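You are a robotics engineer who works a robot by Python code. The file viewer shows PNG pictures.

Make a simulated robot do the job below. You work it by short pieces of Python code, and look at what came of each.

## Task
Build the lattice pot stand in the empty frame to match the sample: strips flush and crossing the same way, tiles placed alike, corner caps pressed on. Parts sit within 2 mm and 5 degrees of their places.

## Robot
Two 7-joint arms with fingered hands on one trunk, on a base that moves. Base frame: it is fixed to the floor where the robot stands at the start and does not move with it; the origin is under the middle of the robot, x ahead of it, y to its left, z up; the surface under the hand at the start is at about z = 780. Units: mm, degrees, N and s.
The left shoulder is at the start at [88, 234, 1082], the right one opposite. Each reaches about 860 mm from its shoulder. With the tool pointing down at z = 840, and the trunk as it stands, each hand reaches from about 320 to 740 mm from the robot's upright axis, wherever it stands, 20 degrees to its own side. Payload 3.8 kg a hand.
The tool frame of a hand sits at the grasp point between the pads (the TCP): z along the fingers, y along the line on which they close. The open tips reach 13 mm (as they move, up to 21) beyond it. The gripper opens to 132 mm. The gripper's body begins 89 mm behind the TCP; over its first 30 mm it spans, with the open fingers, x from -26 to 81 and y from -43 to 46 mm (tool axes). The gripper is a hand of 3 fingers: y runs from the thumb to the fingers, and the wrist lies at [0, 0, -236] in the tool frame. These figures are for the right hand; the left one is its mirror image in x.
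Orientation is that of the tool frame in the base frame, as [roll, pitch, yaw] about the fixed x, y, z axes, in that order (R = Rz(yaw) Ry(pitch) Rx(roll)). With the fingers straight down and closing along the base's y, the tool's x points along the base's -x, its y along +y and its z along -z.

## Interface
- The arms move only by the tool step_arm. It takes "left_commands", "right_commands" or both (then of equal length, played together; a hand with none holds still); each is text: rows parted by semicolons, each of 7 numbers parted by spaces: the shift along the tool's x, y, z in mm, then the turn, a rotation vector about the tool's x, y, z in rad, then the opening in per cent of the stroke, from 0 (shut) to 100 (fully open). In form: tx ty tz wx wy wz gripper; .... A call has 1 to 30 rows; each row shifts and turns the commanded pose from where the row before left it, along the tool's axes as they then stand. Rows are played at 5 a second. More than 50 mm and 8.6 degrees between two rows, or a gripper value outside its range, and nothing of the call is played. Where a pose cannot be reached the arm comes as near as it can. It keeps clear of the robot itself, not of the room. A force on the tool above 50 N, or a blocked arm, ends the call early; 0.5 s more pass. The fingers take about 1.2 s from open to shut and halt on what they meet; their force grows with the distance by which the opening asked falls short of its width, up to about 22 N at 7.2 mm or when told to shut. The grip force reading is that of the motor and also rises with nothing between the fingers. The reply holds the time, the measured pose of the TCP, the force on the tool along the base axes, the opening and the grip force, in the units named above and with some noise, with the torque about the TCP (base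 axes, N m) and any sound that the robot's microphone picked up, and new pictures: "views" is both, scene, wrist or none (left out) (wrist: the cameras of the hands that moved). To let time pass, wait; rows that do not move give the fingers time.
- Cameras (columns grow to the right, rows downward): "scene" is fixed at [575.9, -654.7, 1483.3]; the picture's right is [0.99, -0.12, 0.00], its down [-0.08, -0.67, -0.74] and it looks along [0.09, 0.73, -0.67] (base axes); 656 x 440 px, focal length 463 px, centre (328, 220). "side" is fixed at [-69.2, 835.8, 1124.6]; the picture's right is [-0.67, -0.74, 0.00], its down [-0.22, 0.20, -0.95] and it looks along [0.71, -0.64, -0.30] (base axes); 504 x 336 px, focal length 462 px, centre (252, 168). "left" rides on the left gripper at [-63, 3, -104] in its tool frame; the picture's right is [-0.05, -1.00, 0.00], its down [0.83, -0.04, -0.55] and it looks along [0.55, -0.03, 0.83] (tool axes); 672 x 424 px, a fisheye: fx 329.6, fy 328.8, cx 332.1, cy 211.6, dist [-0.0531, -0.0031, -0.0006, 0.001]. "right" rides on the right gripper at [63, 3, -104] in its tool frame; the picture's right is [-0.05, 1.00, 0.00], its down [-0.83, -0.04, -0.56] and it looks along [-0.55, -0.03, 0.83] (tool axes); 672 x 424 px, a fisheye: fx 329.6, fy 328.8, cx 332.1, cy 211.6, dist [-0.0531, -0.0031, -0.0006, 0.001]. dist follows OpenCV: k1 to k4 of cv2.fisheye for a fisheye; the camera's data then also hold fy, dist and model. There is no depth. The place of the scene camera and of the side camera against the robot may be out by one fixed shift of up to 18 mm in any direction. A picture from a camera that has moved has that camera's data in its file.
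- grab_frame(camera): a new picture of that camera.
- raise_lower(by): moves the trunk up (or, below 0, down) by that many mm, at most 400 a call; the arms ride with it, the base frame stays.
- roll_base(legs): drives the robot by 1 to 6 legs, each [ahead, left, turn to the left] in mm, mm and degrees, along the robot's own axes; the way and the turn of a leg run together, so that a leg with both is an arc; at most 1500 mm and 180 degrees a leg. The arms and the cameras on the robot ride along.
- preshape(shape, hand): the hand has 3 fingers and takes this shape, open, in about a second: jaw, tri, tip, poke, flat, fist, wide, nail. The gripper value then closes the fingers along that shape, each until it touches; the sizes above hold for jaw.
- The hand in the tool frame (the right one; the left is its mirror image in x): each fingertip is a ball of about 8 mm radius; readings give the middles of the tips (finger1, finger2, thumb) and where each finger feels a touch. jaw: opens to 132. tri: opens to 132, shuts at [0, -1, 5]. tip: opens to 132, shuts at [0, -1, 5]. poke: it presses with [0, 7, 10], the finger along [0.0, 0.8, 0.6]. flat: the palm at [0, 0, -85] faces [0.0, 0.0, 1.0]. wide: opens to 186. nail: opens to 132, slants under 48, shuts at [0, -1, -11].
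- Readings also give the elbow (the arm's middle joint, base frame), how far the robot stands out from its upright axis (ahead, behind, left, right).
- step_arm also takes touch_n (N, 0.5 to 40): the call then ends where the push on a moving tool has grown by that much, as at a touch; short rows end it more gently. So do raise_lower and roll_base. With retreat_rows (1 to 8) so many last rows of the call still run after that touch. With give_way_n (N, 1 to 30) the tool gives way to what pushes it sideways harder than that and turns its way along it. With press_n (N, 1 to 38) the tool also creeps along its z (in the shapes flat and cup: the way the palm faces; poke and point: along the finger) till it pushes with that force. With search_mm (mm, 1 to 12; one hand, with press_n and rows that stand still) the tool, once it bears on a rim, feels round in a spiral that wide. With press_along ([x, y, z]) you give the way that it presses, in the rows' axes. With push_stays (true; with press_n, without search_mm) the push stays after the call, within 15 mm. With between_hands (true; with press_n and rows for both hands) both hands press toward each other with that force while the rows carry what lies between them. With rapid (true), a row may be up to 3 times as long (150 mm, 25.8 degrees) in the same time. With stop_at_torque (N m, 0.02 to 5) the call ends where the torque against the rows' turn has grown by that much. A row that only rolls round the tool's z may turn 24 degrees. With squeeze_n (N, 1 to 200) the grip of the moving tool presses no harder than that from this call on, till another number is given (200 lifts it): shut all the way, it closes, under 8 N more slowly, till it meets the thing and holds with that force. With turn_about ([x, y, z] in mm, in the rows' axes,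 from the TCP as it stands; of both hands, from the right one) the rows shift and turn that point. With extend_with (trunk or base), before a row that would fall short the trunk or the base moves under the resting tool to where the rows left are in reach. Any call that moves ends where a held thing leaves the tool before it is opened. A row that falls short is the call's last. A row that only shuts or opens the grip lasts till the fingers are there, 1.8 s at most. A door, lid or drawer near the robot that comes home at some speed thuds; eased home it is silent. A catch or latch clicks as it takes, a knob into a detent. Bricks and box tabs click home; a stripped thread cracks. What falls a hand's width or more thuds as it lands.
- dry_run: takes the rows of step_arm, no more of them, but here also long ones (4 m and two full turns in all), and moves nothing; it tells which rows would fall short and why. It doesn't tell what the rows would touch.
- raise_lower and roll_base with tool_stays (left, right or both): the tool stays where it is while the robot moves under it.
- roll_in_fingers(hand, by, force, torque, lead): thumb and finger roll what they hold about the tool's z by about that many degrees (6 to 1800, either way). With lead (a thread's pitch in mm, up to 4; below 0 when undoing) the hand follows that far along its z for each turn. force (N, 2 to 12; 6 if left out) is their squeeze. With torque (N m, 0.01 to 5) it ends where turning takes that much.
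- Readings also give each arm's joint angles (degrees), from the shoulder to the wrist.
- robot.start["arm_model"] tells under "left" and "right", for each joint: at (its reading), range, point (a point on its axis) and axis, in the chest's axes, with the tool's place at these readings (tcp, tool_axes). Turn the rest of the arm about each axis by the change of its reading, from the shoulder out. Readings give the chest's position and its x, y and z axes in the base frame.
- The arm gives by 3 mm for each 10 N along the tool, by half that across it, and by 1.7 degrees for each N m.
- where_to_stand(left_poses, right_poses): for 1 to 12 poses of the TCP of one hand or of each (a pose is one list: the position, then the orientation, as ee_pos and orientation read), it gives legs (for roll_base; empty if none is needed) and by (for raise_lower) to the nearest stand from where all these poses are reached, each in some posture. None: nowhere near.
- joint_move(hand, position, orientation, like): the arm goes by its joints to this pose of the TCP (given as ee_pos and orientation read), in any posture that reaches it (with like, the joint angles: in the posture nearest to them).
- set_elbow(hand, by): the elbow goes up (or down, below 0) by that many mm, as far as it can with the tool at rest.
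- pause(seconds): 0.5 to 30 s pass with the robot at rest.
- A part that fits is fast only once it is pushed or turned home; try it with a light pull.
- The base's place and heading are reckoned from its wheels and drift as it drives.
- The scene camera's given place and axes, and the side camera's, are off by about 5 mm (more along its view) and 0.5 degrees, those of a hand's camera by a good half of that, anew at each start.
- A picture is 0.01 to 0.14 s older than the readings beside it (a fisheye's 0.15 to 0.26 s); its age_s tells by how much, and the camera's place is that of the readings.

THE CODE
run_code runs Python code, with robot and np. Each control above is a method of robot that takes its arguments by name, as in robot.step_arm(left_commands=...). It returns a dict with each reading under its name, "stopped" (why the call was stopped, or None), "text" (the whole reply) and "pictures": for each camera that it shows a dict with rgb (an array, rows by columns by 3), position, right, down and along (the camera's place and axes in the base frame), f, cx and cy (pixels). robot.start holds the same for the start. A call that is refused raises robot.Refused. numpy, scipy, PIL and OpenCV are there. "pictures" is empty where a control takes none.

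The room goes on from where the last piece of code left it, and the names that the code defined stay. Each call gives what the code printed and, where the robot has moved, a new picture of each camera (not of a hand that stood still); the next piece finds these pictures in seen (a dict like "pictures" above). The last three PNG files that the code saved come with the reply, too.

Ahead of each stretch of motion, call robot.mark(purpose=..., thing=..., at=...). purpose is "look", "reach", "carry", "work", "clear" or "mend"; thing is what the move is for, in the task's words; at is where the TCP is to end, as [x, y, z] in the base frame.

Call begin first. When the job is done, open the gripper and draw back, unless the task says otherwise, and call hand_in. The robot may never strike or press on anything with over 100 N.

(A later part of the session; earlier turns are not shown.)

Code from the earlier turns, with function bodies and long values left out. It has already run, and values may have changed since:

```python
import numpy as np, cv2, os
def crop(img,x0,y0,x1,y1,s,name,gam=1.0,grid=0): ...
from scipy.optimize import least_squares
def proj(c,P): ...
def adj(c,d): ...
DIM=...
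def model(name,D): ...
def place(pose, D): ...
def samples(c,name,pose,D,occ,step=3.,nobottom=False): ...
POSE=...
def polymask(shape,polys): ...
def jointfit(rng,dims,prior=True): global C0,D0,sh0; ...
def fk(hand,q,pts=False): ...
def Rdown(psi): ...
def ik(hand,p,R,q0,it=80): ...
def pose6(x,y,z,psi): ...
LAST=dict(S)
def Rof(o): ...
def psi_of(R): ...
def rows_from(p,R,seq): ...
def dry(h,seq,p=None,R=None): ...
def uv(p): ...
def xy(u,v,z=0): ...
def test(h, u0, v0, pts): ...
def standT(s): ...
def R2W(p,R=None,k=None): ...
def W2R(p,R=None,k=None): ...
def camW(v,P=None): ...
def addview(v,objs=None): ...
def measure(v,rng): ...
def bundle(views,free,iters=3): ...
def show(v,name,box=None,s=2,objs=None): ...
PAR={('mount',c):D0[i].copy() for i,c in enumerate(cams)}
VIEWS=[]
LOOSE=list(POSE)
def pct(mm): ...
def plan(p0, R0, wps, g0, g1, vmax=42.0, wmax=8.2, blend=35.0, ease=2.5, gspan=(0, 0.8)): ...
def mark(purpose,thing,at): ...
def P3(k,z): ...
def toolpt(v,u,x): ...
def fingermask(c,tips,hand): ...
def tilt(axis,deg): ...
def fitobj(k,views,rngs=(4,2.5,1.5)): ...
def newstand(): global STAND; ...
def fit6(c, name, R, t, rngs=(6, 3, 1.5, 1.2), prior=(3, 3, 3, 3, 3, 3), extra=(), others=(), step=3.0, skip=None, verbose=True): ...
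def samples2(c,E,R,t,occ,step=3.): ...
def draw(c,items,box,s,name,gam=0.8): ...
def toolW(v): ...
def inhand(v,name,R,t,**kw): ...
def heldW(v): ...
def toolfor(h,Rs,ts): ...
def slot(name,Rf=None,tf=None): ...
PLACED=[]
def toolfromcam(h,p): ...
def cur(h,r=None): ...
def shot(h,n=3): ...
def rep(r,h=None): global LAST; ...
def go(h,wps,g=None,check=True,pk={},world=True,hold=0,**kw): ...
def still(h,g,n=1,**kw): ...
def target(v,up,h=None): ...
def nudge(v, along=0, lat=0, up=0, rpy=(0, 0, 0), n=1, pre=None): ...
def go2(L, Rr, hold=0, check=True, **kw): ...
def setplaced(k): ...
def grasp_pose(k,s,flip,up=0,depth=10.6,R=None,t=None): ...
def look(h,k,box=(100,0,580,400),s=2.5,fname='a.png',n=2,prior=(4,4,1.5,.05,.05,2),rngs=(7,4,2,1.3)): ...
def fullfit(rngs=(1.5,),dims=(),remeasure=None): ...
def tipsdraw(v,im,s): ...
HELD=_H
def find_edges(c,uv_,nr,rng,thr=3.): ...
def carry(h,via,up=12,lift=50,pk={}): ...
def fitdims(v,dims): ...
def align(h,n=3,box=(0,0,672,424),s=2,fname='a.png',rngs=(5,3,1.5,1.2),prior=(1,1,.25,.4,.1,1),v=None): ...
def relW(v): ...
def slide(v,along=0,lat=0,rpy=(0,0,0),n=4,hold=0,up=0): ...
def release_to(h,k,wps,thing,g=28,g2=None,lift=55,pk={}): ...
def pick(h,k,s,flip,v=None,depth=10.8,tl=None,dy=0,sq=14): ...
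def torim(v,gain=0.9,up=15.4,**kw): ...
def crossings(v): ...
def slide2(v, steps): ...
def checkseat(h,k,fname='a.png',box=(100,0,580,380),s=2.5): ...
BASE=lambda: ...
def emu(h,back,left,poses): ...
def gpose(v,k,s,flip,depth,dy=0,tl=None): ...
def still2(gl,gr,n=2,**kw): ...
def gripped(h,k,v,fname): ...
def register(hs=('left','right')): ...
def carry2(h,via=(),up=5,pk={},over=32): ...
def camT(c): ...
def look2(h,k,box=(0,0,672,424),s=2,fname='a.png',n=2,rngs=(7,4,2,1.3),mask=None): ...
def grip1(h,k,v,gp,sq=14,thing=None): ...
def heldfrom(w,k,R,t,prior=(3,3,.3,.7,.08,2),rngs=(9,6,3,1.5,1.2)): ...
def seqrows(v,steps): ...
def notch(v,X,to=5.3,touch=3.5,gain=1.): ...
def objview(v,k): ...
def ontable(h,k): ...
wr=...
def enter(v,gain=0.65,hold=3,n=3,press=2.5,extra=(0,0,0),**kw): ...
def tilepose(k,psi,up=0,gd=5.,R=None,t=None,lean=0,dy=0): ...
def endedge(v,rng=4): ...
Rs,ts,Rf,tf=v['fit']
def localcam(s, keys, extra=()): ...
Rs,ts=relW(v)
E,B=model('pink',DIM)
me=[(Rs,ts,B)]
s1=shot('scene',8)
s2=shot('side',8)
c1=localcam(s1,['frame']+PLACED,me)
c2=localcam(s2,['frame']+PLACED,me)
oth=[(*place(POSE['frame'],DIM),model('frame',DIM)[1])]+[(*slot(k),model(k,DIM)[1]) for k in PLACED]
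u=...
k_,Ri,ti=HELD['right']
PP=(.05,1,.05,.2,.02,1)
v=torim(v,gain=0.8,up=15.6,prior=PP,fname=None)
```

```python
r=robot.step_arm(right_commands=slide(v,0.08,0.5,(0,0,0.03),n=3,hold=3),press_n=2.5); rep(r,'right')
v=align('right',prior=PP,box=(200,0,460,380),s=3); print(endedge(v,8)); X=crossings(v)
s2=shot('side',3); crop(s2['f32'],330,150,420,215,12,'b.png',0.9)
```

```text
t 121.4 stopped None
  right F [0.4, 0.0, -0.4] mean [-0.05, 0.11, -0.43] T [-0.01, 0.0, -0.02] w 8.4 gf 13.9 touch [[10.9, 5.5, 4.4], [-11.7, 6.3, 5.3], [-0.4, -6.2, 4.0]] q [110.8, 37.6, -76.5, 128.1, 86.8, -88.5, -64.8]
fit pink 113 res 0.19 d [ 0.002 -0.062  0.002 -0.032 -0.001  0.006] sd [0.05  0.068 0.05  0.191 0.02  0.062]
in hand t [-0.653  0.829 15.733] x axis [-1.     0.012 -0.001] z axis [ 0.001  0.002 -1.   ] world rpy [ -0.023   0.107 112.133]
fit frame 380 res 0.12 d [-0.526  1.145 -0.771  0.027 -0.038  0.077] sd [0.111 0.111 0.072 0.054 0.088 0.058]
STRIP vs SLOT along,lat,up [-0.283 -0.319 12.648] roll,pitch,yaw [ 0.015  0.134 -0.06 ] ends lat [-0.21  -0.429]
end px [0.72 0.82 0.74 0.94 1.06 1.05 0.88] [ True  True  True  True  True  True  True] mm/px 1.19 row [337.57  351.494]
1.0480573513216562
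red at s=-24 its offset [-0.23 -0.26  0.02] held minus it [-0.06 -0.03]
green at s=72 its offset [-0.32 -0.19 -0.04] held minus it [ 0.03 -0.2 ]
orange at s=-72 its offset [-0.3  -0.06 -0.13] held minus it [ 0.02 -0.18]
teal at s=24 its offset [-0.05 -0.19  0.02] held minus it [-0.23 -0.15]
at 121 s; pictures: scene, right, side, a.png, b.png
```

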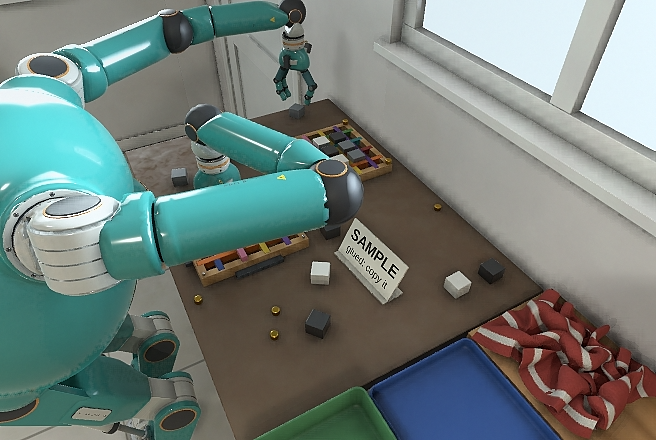

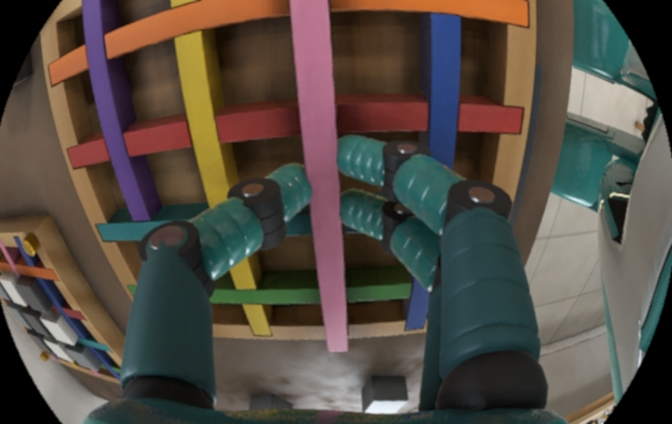

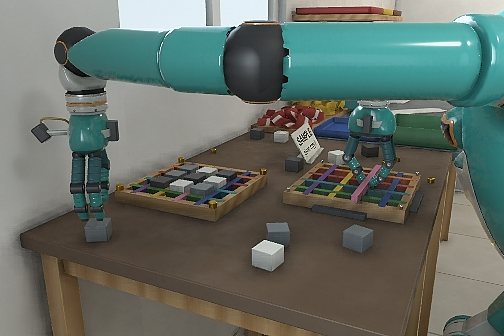

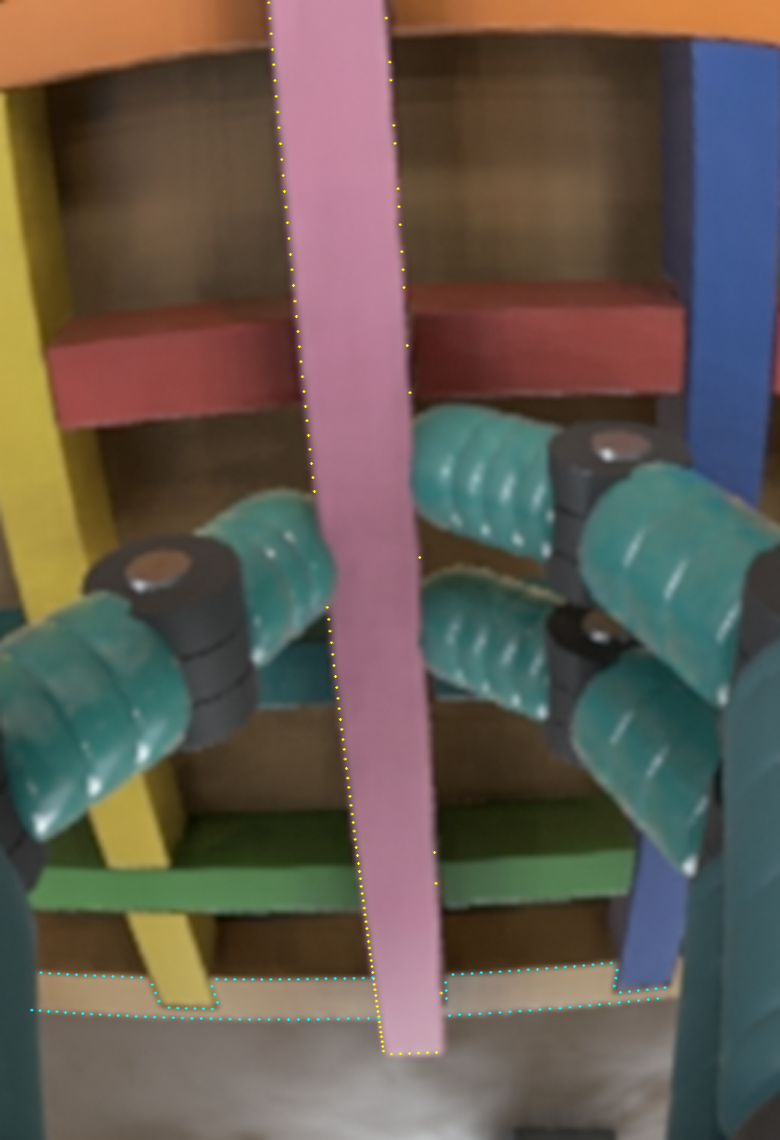

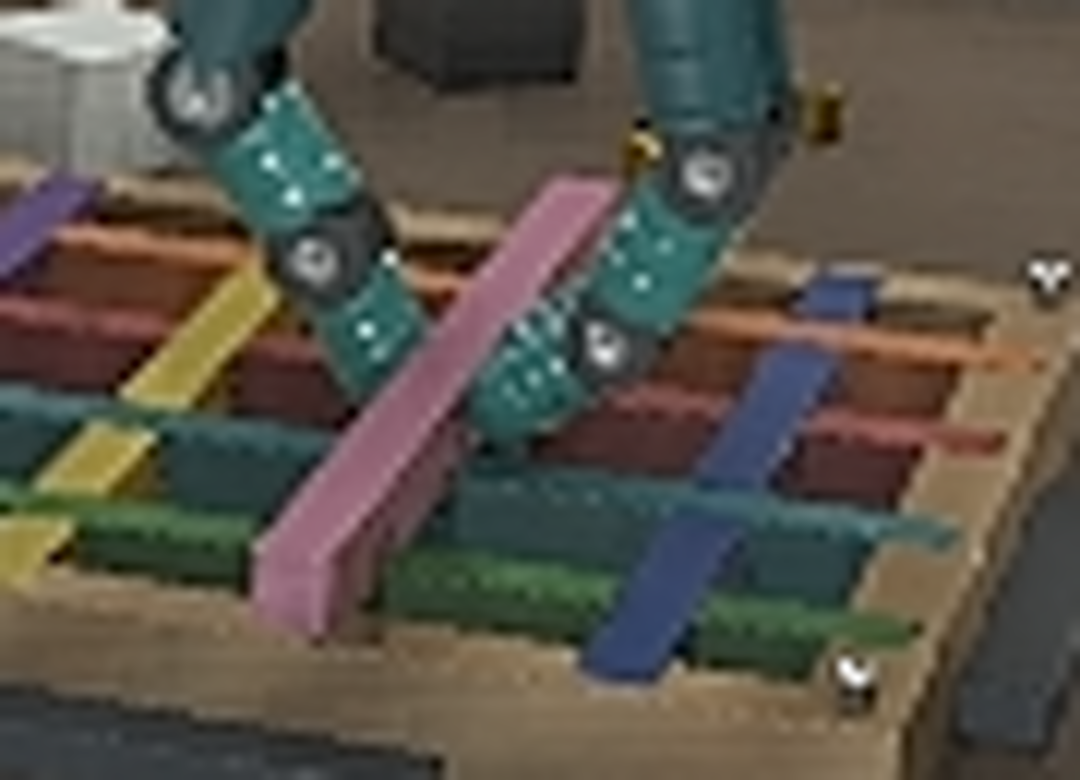

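```python
r=robot.step_arm(**slide2(v,[(0,0.03,-1.2*(i+1),0) for i in range(5)]+[(0,0.03,-6,0)]),touch_n=3); rep(r,'right')
v=align('right',prior=PP,box=(200,0,460,380),s=3); print(endedge(v,8)); X=crossings(v)
s2=shot('side',3); crop(s2['f32'],330,150,420,215,12,'b.png',0.9)
```

```text
t 122.8 stopped None
  right F [-0.7, 0.9, 0.9] mean None T [-0.02, 0.04, -0.02] w 8.4 gf 14.2 touch [[13.5, 7.7, 5.2], [-12.4, 6.8, 5.1], [-0.1, -5.4, 4.1]] q [110.3, 37.4, -77.0, 127.9, 86.0, -88.3, -64.8]
fit pink 111 res 0.18 d [ 0.002 -0.099  0.002 -0.039 -0.001  0.05 ] sd [0.05  0.067 0.05  0.191 0.02  0.06 ]
in hand t [-0.656  0.73  15.731] x axis [-1.     0.013 -0.001] z axis [ 0.001  0.003 -1.   ] world rpy [ -0.003   0.164 112.173]
fit frame 421 res 0.13 d [ 0.915  1.642  0.548 -0.004 -0.01   0.079] sd [0.108 0.099 0.067 0.049 0.084 0.052]
STRIP vs SLOT along,lat,up [ 0.228 -0.295  6.754] roll,pitch,yaw [ 0.007  0.16  -0.022] ends lat [-0.254 -0.335]
end px [0.62 0.62 0.63 0.6  0.24 0.53 0.46] [ True  True  True  True  True  True  True] mm/px 1.19 row [337.551 351.152]
0.7069349874715024
red at s=-24 its offset [-0.42 -0.25  0.  ] held minus it [ 0.65 -0.03]
green at s=72 its offset [-0.23 -0.16 -0.04] held minus it [ 0.46 -0.17]
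orange at s=-72 its offset [-0.23 -0.08 -0.15] held minus it [ 0.46 -0.19]
teal at s=24 its offset [ 0.22 -0.11  0.06] held minus it [ 0.01 -0.19]
at 123 s; pictures: scene, right, side, a.png, b.png
```

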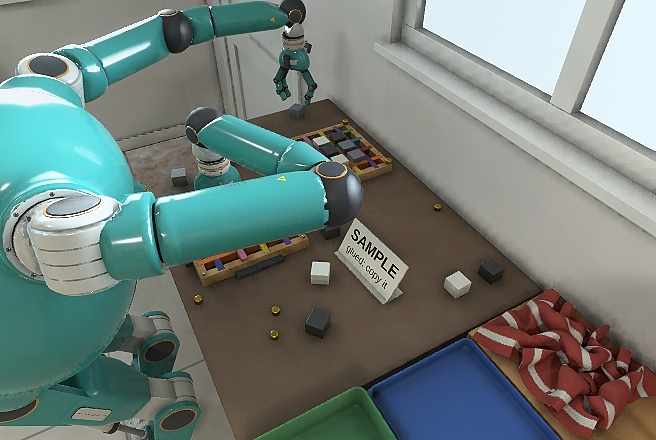

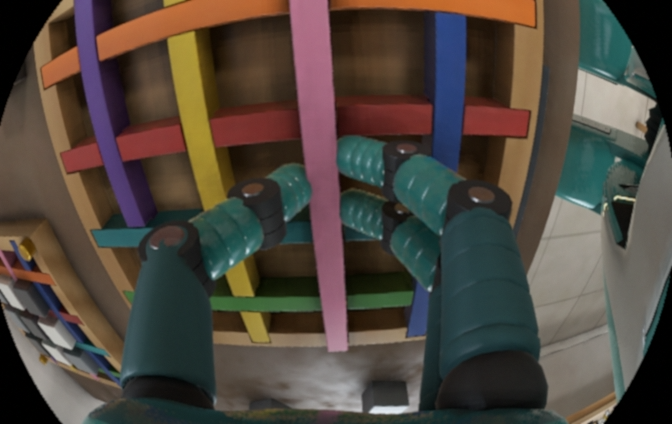

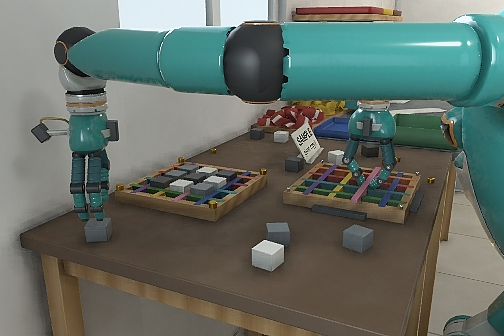

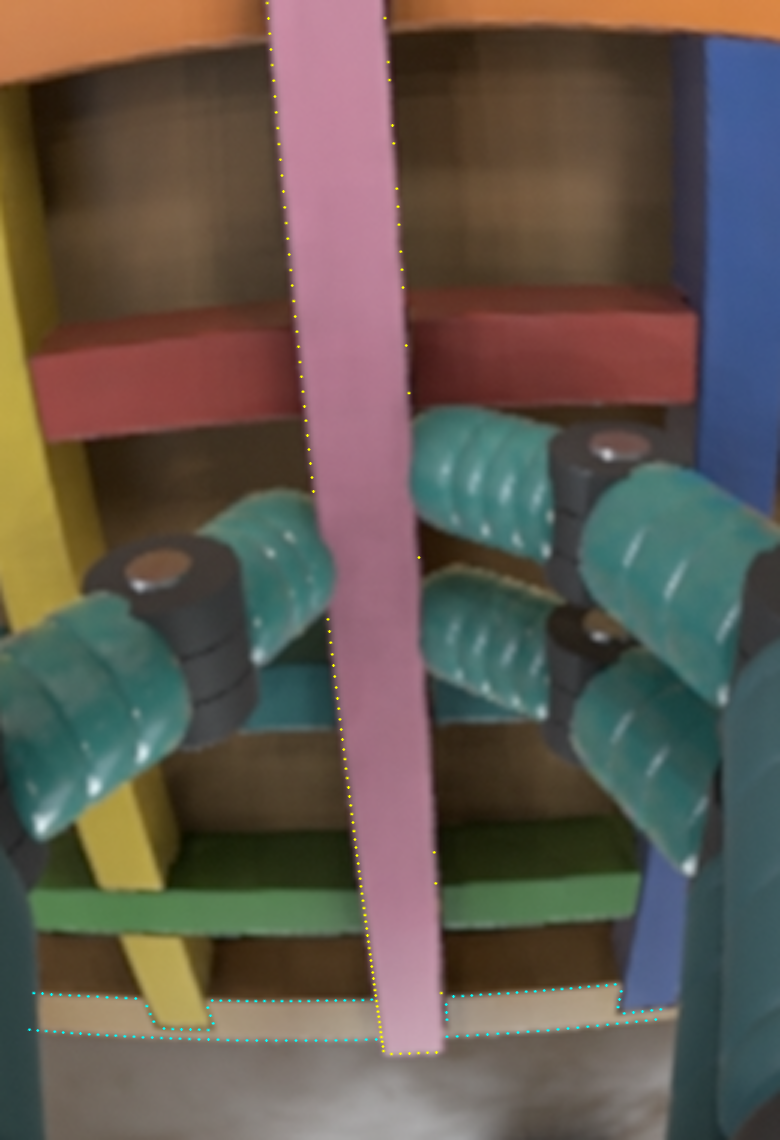

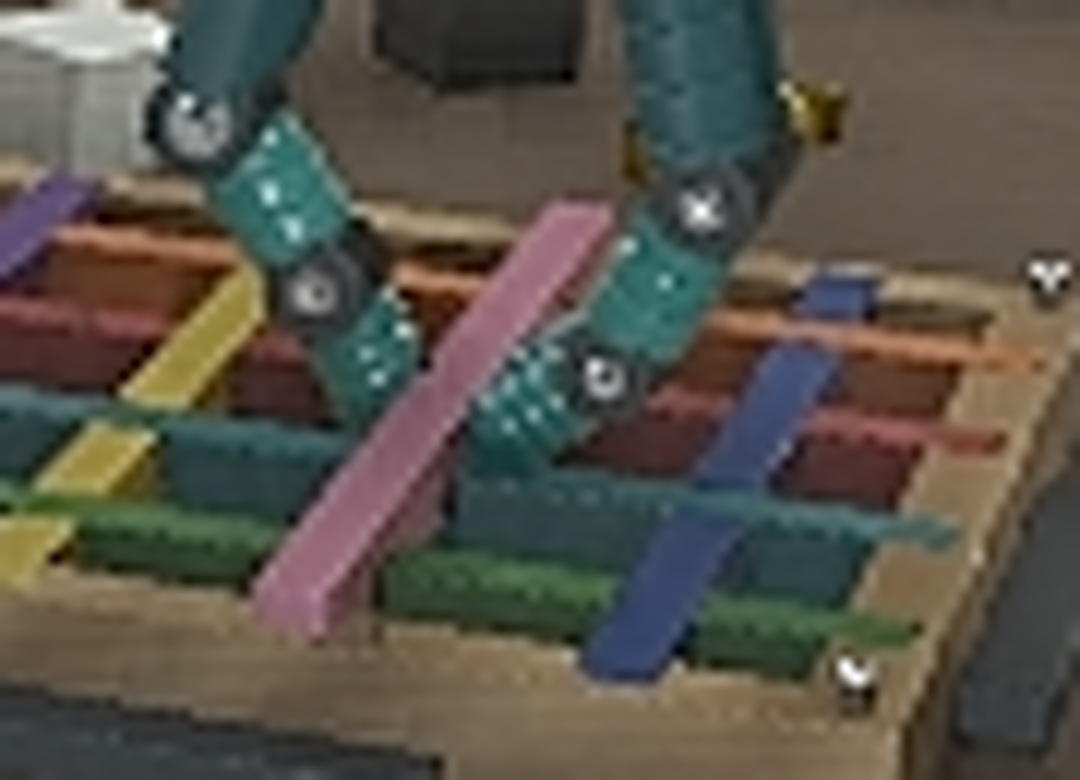

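```python
mark('clear','pink strip',R2W(cur('right')[0])+[0,0,50])
r=still('right',pct(16),2); v2=checkseat('right','pink')
s2=shot('side',3); crop(s2['f32'],280,150,430,225,8,'b.png',0.9)
s1=shot('scene',3); crop(s1['f32'],185,225,315,295,9,'c.png',0.9)
```

```text
t 124.3 stopped None
  right F [0.9, 0.2, 0.1] mean [0.34, 0.61, 0.96] T [-0.02, -0.01, 0.0] w 15.6 gf 0.1 touch [[17.6, 15.3, 6.6], [-18.3, 15.8, 7.9], None] q [110.2, 37.4, -77.1, 127.9, 85.9, -88.2, -64.8]
fit frame 420 res 0.13 d [ 0.021  0.845 -0.288 -0.076 -0.012  0.122] sd [0.11  0.114 0.066 0.051 0.083 0.057]
fit pink 127 res 0.18 d [-0.013  0.078 -1.161 -0.01  -0.313  0.07 ] sd [0.495 0.124 0.953 0.296 0.58  0.078]
at 124 s; pictures: scene, right, side, a.png, b.png, c.png
```

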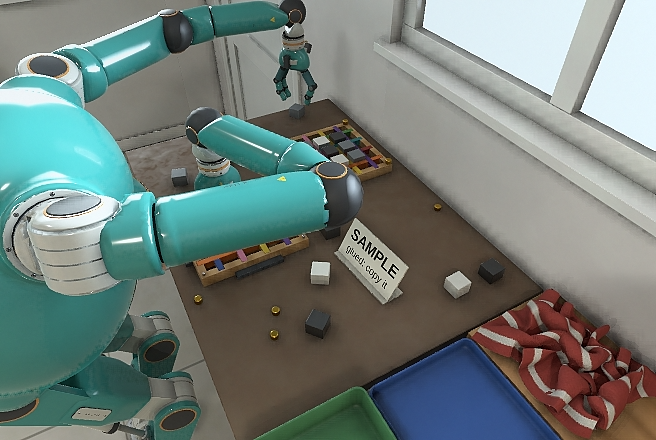

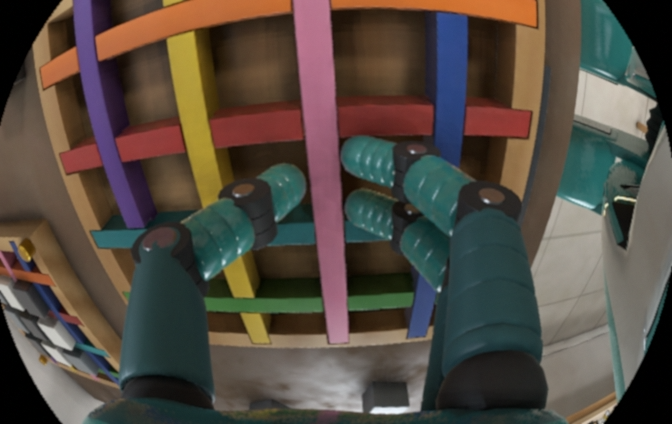

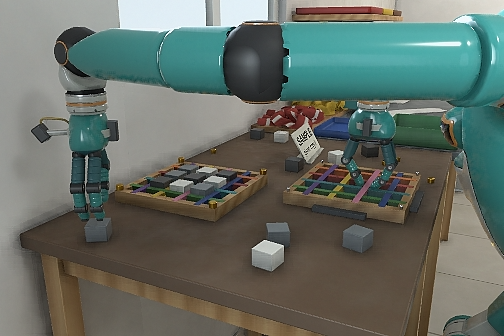

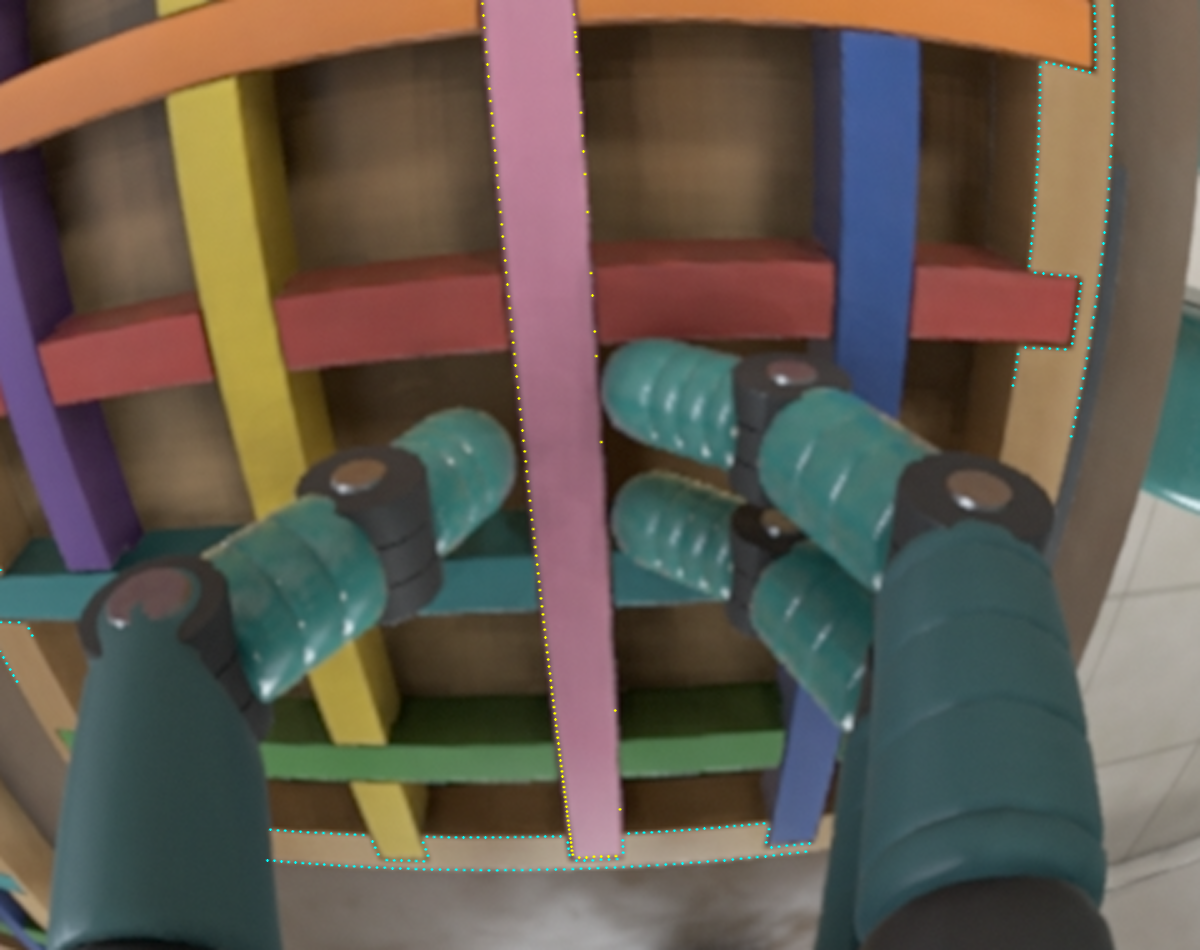

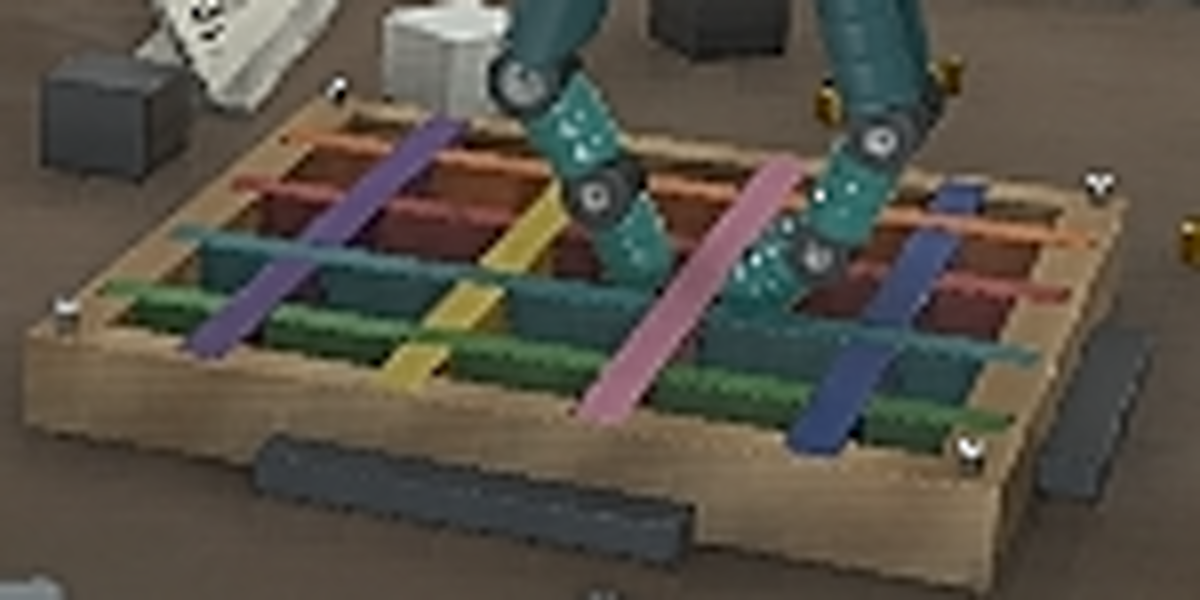

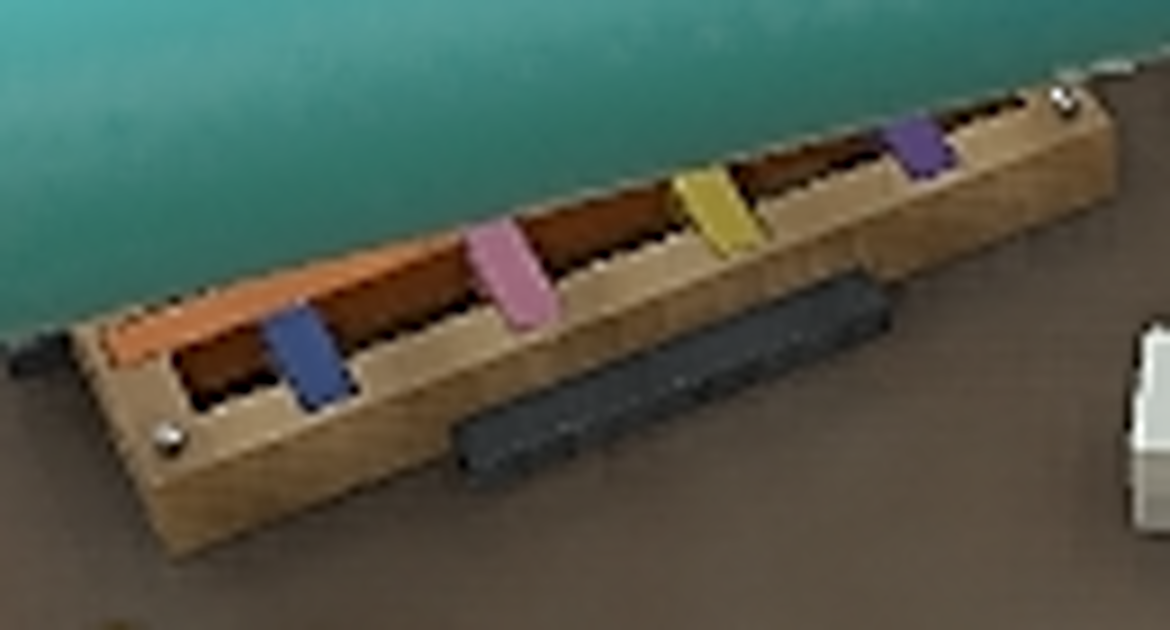

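```python
setplaced('pink'); del HELD['right']
CELL=dict(g3=(1,-1),d3=(1,1),g2=(1,0),w3=(0,-1),w1=(0,1),d2=(-1,-1),g1=(-1,1),w2=(-1,0),d1=(0,0))
def tilegrip(h,k,psi,lean=0,gd=5.,sq=10,v=None):
    v=v or look2(h,k,fname=None)
    R,t=v['obj']; print('tile moved',(t[:2]-POSE[k][:2]).round(1))
    gp=tilepose(k,psi,gd=gd,R=R,t=t,lean=lean,dy=(1.2 if h=='left' else 0))
    mark('reach',NAME(k),gp[0])
    r=go(h,[gp],pk=dict(vmax=12,ease=1.5),touch_n=4)
    if r is None or r['stopped']: return None
    r=still(h,0,2,squeeze_n=sq)
    return tileheld(h,k)
def tileheld(h,k,fname='b.png'):
    if k in LOOSE: LOOSE.remove(k)
    for w_ in VIEWS:
        w_['objs']=[o for o in w_['objs'] if o!=k]; w_['M']=[m for m in w_['M'] if m[0]!=k]
    w=addview(shot(h,3))
    c=camW(w); R,t=place(POSE[k],DIM); E,B=model(k,DIM); m=np.zeros(w['mask'].shape,np.uint8); m0=w['mask'].copy()
    cv2.fillConvexPoly(m,cv2.convexHull(np.round(proj(c,np.vstack([E[:,:3],E[:,3:]])@R.T+t)).astype(np.int32)),1); w['mask']=m0|(cv2.dilate(m,np.ones((15,15),np.uint8))>0)
    for rng in(6,4,2.5,1.5):
        measure(w,rng); e=bundle([w],[('jit',w['id'])])
    print('jit',PAR['jit',w['id']],e); u=dict(w); u['mask']=m0
    heldfrom(u,k,R,t,prior=(3,3,.6,.3,.1,3)); del u['id']
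    draw(camW(u),[(k,*heldW(u))],(220,90,440,300),4,fname)
    ok=28<LAST[h+'_grip_width']<36 and all(x is not None for x in LAST[h+'_touch'])
    return u if ok else None
NAME=lambda k:{'g':'grey','w':'white','d':'dark'}[k[0]]+' tile'
w=tilegrip('left','g3',232); print(LAST['left_fingertips'],w is not None)
```

```text
fit g3 123 res 0.34 d [-0.027  0.025 -0.018 -0.     0.004  0.129] sd [0.135 0.097 0.256 0.05  0.05  0.401]
jit [ 1.039  0.948  0.472  0.04  -0.021  0.083] [0.2]
tile moved [-0.4  1.3]
t 126.1 stopped None
  left F [-0.7, 0.2, 0.6] mean None T [0.0, -0.01, 0.02] w 55.0 gf 0.1 touch None q [101.0, 59.2, -68.3, 45.7, -90.8, 87.4, -49.9]
  rows 4 uvz [782.  303.9 807.8] psi 232.9 err [-1.02  0.57  1.05] [ 0.02 -0.08  0.09]
t 127.8 stopped None
  left F [1.7, 0.1, -0.3] mean [-0.05, 0.05, -0.05] T [-0.04, 0.01, -0.01] w 30.8 gf 10.5 touch [[-11.1, 16.9, 5.2], [11.2, 17.1, 4.5], [-0.3, -18.7, 3.5]] q [100.9, 59.3, -68.3, 45.8, -90.8, 87.3, -49.9]
jit [ 1.552  0.699  1.057  0.046 -0.016 -0.023] [0.19]
fit g3 102 res 0.24 d [-0.15  -0.857 -0.586  0.024 -0.003 -0.069] sd [0.162 0.155 0.287 0.285 0.096 0.382]
held [ 0.697 -2.399 27.314]
[[-12.5, 23.1, 4.6], [12.2, 22.9, 4.9], [-0.1, -24.1, 3.9]] True
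at 128 s; pictures: scene, left, side, b.png
```

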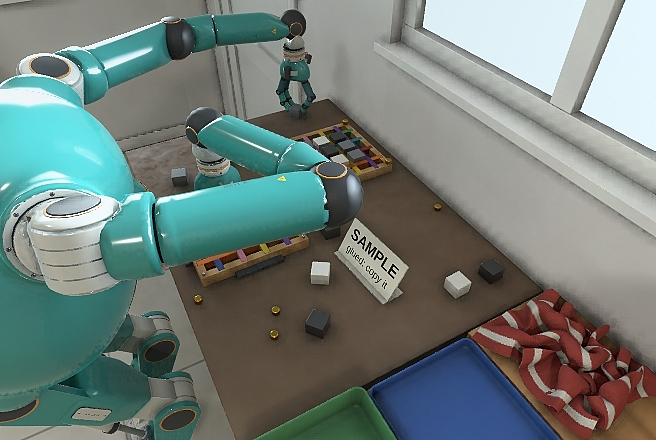

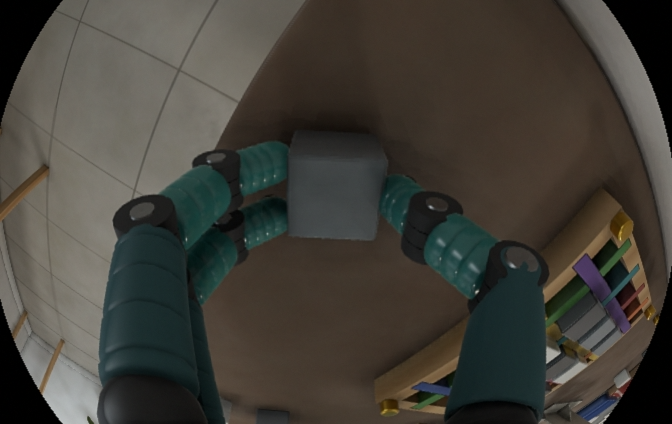

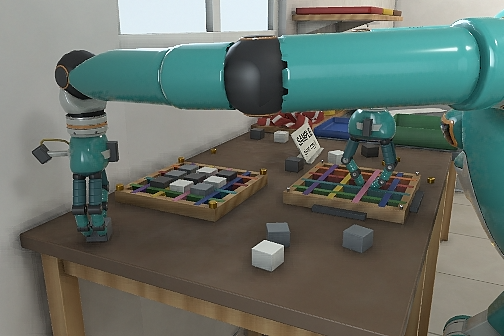

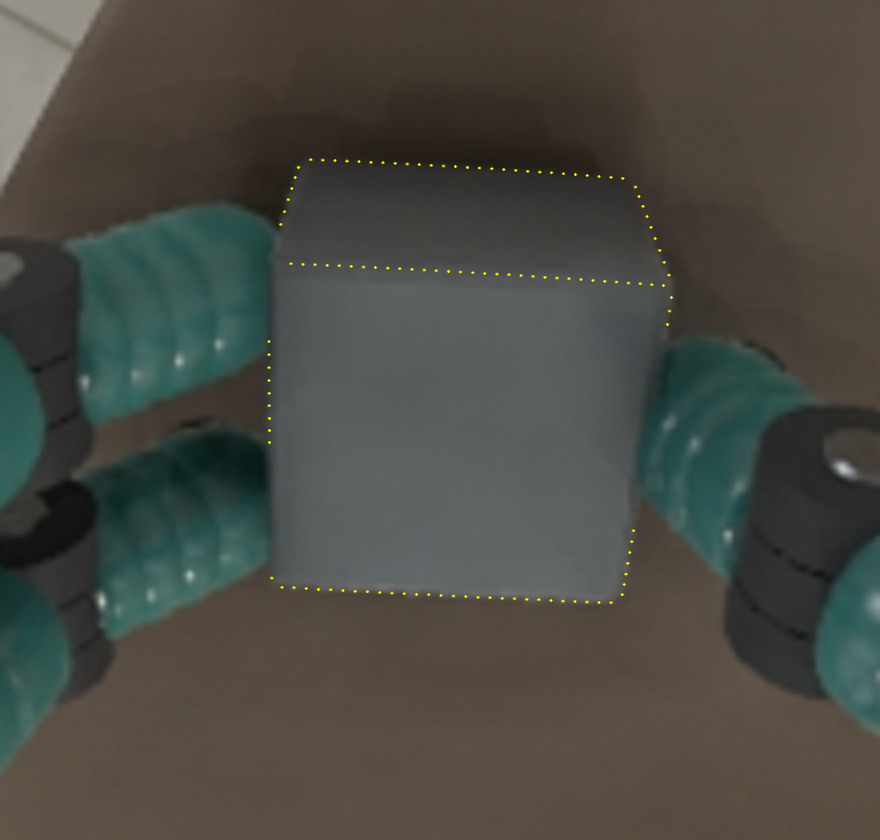

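```python
import inspect
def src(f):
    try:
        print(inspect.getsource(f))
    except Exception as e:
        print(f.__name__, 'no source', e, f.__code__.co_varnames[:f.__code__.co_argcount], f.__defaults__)
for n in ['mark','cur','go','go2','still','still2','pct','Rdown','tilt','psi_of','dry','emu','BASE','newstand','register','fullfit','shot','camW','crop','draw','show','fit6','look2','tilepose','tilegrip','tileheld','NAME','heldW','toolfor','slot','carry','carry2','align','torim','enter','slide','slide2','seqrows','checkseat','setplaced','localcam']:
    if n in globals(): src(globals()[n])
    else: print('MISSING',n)
```

```text
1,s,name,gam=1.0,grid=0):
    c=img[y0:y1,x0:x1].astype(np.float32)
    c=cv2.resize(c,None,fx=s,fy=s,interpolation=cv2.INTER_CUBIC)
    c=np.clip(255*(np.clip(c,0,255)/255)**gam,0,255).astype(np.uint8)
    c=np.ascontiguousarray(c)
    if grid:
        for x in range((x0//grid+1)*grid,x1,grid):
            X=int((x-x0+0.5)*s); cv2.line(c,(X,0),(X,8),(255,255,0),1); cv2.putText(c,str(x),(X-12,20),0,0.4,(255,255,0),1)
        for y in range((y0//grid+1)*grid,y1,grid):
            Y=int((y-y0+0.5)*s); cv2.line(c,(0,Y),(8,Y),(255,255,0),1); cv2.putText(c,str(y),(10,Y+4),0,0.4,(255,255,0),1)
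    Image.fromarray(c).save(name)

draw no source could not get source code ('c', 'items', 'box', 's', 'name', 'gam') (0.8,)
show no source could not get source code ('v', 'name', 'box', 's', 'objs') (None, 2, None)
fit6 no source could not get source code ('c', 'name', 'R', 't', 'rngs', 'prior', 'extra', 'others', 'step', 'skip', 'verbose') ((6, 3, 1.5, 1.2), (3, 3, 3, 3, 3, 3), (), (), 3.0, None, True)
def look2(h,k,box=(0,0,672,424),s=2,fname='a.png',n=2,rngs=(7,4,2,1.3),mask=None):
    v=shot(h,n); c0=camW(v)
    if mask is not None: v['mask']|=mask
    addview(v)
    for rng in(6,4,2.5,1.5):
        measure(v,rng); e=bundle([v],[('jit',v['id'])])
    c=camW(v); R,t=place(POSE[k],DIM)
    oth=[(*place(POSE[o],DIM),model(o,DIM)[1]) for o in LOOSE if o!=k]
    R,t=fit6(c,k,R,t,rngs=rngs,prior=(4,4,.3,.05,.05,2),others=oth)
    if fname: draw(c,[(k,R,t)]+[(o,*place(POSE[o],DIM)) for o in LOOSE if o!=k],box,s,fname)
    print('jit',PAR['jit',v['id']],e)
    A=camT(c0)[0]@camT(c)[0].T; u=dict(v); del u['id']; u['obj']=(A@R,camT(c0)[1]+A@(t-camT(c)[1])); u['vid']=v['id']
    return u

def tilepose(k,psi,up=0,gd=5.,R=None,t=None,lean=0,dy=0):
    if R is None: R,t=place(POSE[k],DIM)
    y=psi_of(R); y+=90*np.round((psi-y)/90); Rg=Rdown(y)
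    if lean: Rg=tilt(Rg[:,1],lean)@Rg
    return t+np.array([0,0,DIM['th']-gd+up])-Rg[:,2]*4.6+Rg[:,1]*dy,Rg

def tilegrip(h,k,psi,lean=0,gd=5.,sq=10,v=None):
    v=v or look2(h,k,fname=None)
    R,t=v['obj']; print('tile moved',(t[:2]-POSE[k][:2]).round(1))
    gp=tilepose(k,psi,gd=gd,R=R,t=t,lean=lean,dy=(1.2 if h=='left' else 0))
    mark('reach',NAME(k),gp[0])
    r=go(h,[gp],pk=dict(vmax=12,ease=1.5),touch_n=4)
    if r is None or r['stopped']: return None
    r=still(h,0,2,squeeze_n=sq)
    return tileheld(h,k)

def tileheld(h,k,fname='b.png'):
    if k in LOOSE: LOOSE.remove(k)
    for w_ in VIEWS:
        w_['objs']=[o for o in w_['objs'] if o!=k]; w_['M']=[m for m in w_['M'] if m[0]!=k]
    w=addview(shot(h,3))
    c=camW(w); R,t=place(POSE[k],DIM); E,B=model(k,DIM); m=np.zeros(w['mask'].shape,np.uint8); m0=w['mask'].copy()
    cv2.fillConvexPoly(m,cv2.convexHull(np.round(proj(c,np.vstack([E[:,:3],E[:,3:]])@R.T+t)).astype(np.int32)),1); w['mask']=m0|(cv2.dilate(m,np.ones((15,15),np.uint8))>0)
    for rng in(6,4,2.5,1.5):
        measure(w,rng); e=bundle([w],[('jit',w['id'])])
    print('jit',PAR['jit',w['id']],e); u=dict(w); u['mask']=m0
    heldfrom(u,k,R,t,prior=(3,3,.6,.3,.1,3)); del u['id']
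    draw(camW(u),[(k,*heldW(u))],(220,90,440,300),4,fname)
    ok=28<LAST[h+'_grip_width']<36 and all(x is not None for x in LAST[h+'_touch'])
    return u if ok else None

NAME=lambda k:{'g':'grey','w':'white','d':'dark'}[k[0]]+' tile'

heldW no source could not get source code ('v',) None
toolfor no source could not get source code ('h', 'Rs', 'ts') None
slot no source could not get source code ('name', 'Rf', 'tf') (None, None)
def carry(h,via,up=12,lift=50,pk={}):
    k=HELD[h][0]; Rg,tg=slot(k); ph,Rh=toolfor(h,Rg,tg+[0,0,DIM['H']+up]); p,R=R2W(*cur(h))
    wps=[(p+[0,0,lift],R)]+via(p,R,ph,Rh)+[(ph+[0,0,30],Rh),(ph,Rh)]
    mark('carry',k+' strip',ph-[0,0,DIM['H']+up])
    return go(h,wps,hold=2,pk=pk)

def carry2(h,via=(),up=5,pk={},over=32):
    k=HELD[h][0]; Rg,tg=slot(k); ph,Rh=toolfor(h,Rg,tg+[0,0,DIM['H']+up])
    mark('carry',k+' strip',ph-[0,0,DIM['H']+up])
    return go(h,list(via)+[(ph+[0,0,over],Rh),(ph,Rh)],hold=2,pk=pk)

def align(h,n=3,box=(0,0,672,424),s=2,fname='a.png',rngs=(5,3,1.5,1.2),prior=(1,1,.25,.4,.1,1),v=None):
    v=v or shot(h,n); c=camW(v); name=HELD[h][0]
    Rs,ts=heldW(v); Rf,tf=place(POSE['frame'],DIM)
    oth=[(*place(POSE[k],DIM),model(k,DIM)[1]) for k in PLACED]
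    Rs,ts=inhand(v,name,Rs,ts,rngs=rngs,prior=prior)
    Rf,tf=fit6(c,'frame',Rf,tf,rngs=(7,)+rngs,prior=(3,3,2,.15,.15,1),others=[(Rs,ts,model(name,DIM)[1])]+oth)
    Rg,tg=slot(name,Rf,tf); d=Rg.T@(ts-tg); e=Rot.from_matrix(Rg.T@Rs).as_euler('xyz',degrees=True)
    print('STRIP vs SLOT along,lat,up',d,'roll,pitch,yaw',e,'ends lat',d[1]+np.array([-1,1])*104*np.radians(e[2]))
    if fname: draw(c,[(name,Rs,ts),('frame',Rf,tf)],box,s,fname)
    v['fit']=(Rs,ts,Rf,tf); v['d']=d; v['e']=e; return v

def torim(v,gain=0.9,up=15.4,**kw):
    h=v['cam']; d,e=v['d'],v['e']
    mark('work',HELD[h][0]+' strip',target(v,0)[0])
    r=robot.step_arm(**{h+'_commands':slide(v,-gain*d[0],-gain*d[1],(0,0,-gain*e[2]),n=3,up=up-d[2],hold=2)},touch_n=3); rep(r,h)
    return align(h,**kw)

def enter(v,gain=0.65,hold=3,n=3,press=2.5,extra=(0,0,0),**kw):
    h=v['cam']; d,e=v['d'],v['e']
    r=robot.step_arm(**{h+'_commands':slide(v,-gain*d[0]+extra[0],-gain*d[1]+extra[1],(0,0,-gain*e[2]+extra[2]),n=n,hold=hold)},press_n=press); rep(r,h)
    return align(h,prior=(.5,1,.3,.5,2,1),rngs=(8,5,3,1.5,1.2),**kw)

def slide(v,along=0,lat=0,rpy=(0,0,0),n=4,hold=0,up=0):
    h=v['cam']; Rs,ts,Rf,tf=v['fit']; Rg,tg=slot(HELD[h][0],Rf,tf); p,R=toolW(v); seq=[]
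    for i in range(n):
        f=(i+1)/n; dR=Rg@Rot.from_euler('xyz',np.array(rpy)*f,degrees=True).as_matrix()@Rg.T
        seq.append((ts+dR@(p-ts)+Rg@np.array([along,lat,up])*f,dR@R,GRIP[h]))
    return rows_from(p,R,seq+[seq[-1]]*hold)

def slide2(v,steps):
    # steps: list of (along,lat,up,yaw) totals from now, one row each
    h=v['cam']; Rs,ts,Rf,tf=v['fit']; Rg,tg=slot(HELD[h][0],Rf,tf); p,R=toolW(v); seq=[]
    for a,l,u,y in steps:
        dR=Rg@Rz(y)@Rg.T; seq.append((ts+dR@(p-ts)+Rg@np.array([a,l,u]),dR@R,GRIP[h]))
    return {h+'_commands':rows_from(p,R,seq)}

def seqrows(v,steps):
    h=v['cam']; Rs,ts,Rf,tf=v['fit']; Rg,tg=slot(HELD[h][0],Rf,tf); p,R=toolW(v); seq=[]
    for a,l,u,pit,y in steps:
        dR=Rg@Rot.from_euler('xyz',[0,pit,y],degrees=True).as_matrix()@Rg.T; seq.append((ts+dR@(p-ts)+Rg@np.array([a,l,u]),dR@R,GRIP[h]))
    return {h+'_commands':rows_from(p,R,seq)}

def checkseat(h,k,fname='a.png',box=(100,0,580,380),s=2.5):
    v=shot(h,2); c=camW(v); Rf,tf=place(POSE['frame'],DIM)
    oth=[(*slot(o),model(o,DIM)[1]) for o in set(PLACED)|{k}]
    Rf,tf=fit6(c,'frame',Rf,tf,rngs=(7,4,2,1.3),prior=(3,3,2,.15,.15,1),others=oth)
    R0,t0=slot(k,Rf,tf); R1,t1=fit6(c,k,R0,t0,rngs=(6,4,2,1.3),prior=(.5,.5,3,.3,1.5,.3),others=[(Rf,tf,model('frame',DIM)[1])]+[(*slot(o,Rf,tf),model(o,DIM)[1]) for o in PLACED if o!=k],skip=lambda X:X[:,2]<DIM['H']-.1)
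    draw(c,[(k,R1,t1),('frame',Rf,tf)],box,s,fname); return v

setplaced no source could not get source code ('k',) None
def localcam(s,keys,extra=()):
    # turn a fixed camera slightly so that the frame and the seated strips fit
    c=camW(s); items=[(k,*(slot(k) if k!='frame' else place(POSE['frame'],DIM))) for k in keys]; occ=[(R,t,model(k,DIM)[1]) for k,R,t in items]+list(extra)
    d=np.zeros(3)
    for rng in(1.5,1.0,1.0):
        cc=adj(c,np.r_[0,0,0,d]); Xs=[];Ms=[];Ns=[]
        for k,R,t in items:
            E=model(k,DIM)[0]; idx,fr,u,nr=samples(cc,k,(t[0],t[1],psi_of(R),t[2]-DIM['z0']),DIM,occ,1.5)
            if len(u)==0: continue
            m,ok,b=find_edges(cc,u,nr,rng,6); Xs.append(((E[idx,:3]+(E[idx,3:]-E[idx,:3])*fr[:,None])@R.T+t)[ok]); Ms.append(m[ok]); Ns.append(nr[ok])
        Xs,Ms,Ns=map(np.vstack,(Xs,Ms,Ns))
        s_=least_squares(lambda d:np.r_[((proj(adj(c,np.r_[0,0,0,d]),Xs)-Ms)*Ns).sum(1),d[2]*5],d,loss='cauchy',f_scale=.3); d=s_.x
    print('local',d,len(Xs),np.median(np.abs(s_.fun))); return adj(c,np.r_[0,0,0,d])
at 128 s; pictures: none, as the robot has not moved
```

```python
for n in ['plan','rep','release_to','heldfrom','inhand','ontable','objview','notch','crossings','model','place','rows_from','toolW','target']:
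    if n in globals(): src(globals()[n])
s=shot('scene',4); crop(s['rgb'],0,0,656,440,2,'a.png')
s2=shot('side',4); crop(s2['rgb'],0,0,504,336,2,'b.png')
l=shot('left',2); crop(l['rgb'],0,0,672,424,2,'c.png')
```

```text
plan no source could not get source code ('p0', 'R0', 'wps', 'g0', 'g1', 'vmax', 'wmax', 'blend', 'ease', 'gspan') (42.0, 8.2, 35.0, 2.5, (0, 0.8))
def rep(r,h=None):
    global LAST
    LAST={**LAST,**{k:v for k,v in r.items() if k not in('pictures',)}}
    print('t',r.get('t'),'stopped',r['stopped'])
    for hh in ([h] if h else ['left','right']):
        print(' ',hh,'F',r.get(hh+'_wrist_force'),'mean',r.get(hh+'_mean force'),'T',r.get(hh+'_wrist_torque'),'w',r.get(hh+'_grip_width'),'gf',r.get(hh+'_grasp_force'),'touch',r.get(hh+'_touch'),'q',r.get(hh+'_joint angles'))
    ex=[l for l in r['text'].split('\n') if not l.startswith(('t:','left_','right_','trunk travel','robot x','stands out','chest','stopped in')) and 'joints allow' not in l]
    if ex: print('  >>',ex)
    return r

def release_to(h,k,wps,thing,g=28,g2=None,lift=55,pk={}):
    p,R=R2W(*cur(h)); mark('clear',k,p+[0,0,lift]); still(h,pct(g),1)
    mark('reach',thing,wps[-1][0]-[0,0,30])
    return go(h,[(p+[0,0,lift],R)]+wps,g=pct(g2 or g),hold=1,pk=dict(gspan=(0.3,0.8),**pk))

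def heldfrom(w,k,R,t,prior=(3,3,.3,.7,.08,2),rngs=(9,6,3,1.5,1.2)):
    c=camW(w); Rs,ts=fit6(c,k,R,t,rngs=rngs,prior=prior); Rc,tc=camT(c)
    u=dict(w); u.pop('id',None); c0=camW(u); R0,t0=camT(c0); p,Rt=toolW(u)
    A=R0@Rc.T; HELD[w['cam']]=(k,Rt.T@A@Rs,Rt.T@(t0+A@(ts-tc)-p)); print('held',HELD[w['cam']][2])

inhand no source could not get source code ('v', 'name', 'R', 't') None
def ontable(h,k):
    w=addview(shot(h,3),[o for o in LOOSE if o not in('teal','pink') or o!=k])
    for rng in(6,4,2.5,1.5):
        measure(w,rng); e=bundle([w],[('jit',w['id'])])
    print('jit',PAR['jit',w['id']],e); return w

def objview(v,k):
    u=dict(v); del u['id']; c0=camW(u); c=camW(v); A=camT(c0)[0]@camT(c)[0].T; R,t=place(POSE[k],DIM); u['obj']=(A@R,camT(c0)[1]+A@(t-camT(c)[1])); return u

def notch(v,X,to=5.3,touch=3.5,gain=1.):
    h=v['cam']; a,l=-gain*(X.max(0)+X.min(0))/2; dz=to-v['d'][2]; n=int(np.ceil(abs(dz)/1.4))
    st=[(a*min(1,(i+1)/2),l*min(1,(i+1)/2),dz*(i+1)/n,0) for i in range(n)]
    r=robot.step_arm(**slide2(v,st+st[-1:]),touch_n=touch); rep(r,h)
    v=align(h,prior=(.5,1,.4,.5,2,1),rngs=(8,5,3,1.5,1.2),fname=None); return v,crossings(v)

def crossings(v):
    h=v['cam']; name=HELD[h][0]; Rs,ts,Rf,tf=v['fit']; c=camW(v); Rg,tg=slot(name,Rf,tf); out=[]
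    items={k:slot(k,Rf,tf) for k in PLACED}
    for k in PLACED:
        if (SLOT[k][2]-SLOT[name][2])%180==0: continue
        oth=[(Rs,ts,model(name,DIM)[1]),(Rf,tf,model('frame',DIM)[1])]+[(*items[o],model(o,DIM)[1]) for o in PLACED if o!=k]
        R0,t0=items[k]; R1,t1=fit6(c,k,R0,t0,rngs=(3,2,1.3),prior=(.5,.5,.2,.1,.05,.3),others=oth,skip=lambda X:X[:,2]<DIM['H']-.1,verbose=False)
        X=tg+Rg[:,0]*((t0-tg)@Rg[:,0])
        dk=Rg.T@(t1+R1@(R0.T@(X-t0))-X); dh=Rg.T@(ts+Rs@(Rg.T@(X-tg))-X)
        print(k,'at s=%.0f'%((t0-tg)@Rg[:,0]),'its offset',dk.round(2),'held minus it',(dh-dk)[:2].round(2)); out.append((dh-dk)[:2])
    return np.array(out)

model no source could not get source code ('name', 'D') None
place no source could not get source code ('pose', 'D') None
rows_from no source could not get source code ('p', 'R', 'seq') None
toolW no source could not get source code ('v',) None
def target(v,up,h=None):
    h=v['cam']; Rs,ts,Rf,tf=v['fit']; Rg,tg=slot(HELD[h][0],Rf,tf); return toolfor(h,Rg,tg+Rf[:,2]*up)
at 128 s; pictures: a.png, b.png, c.png
```

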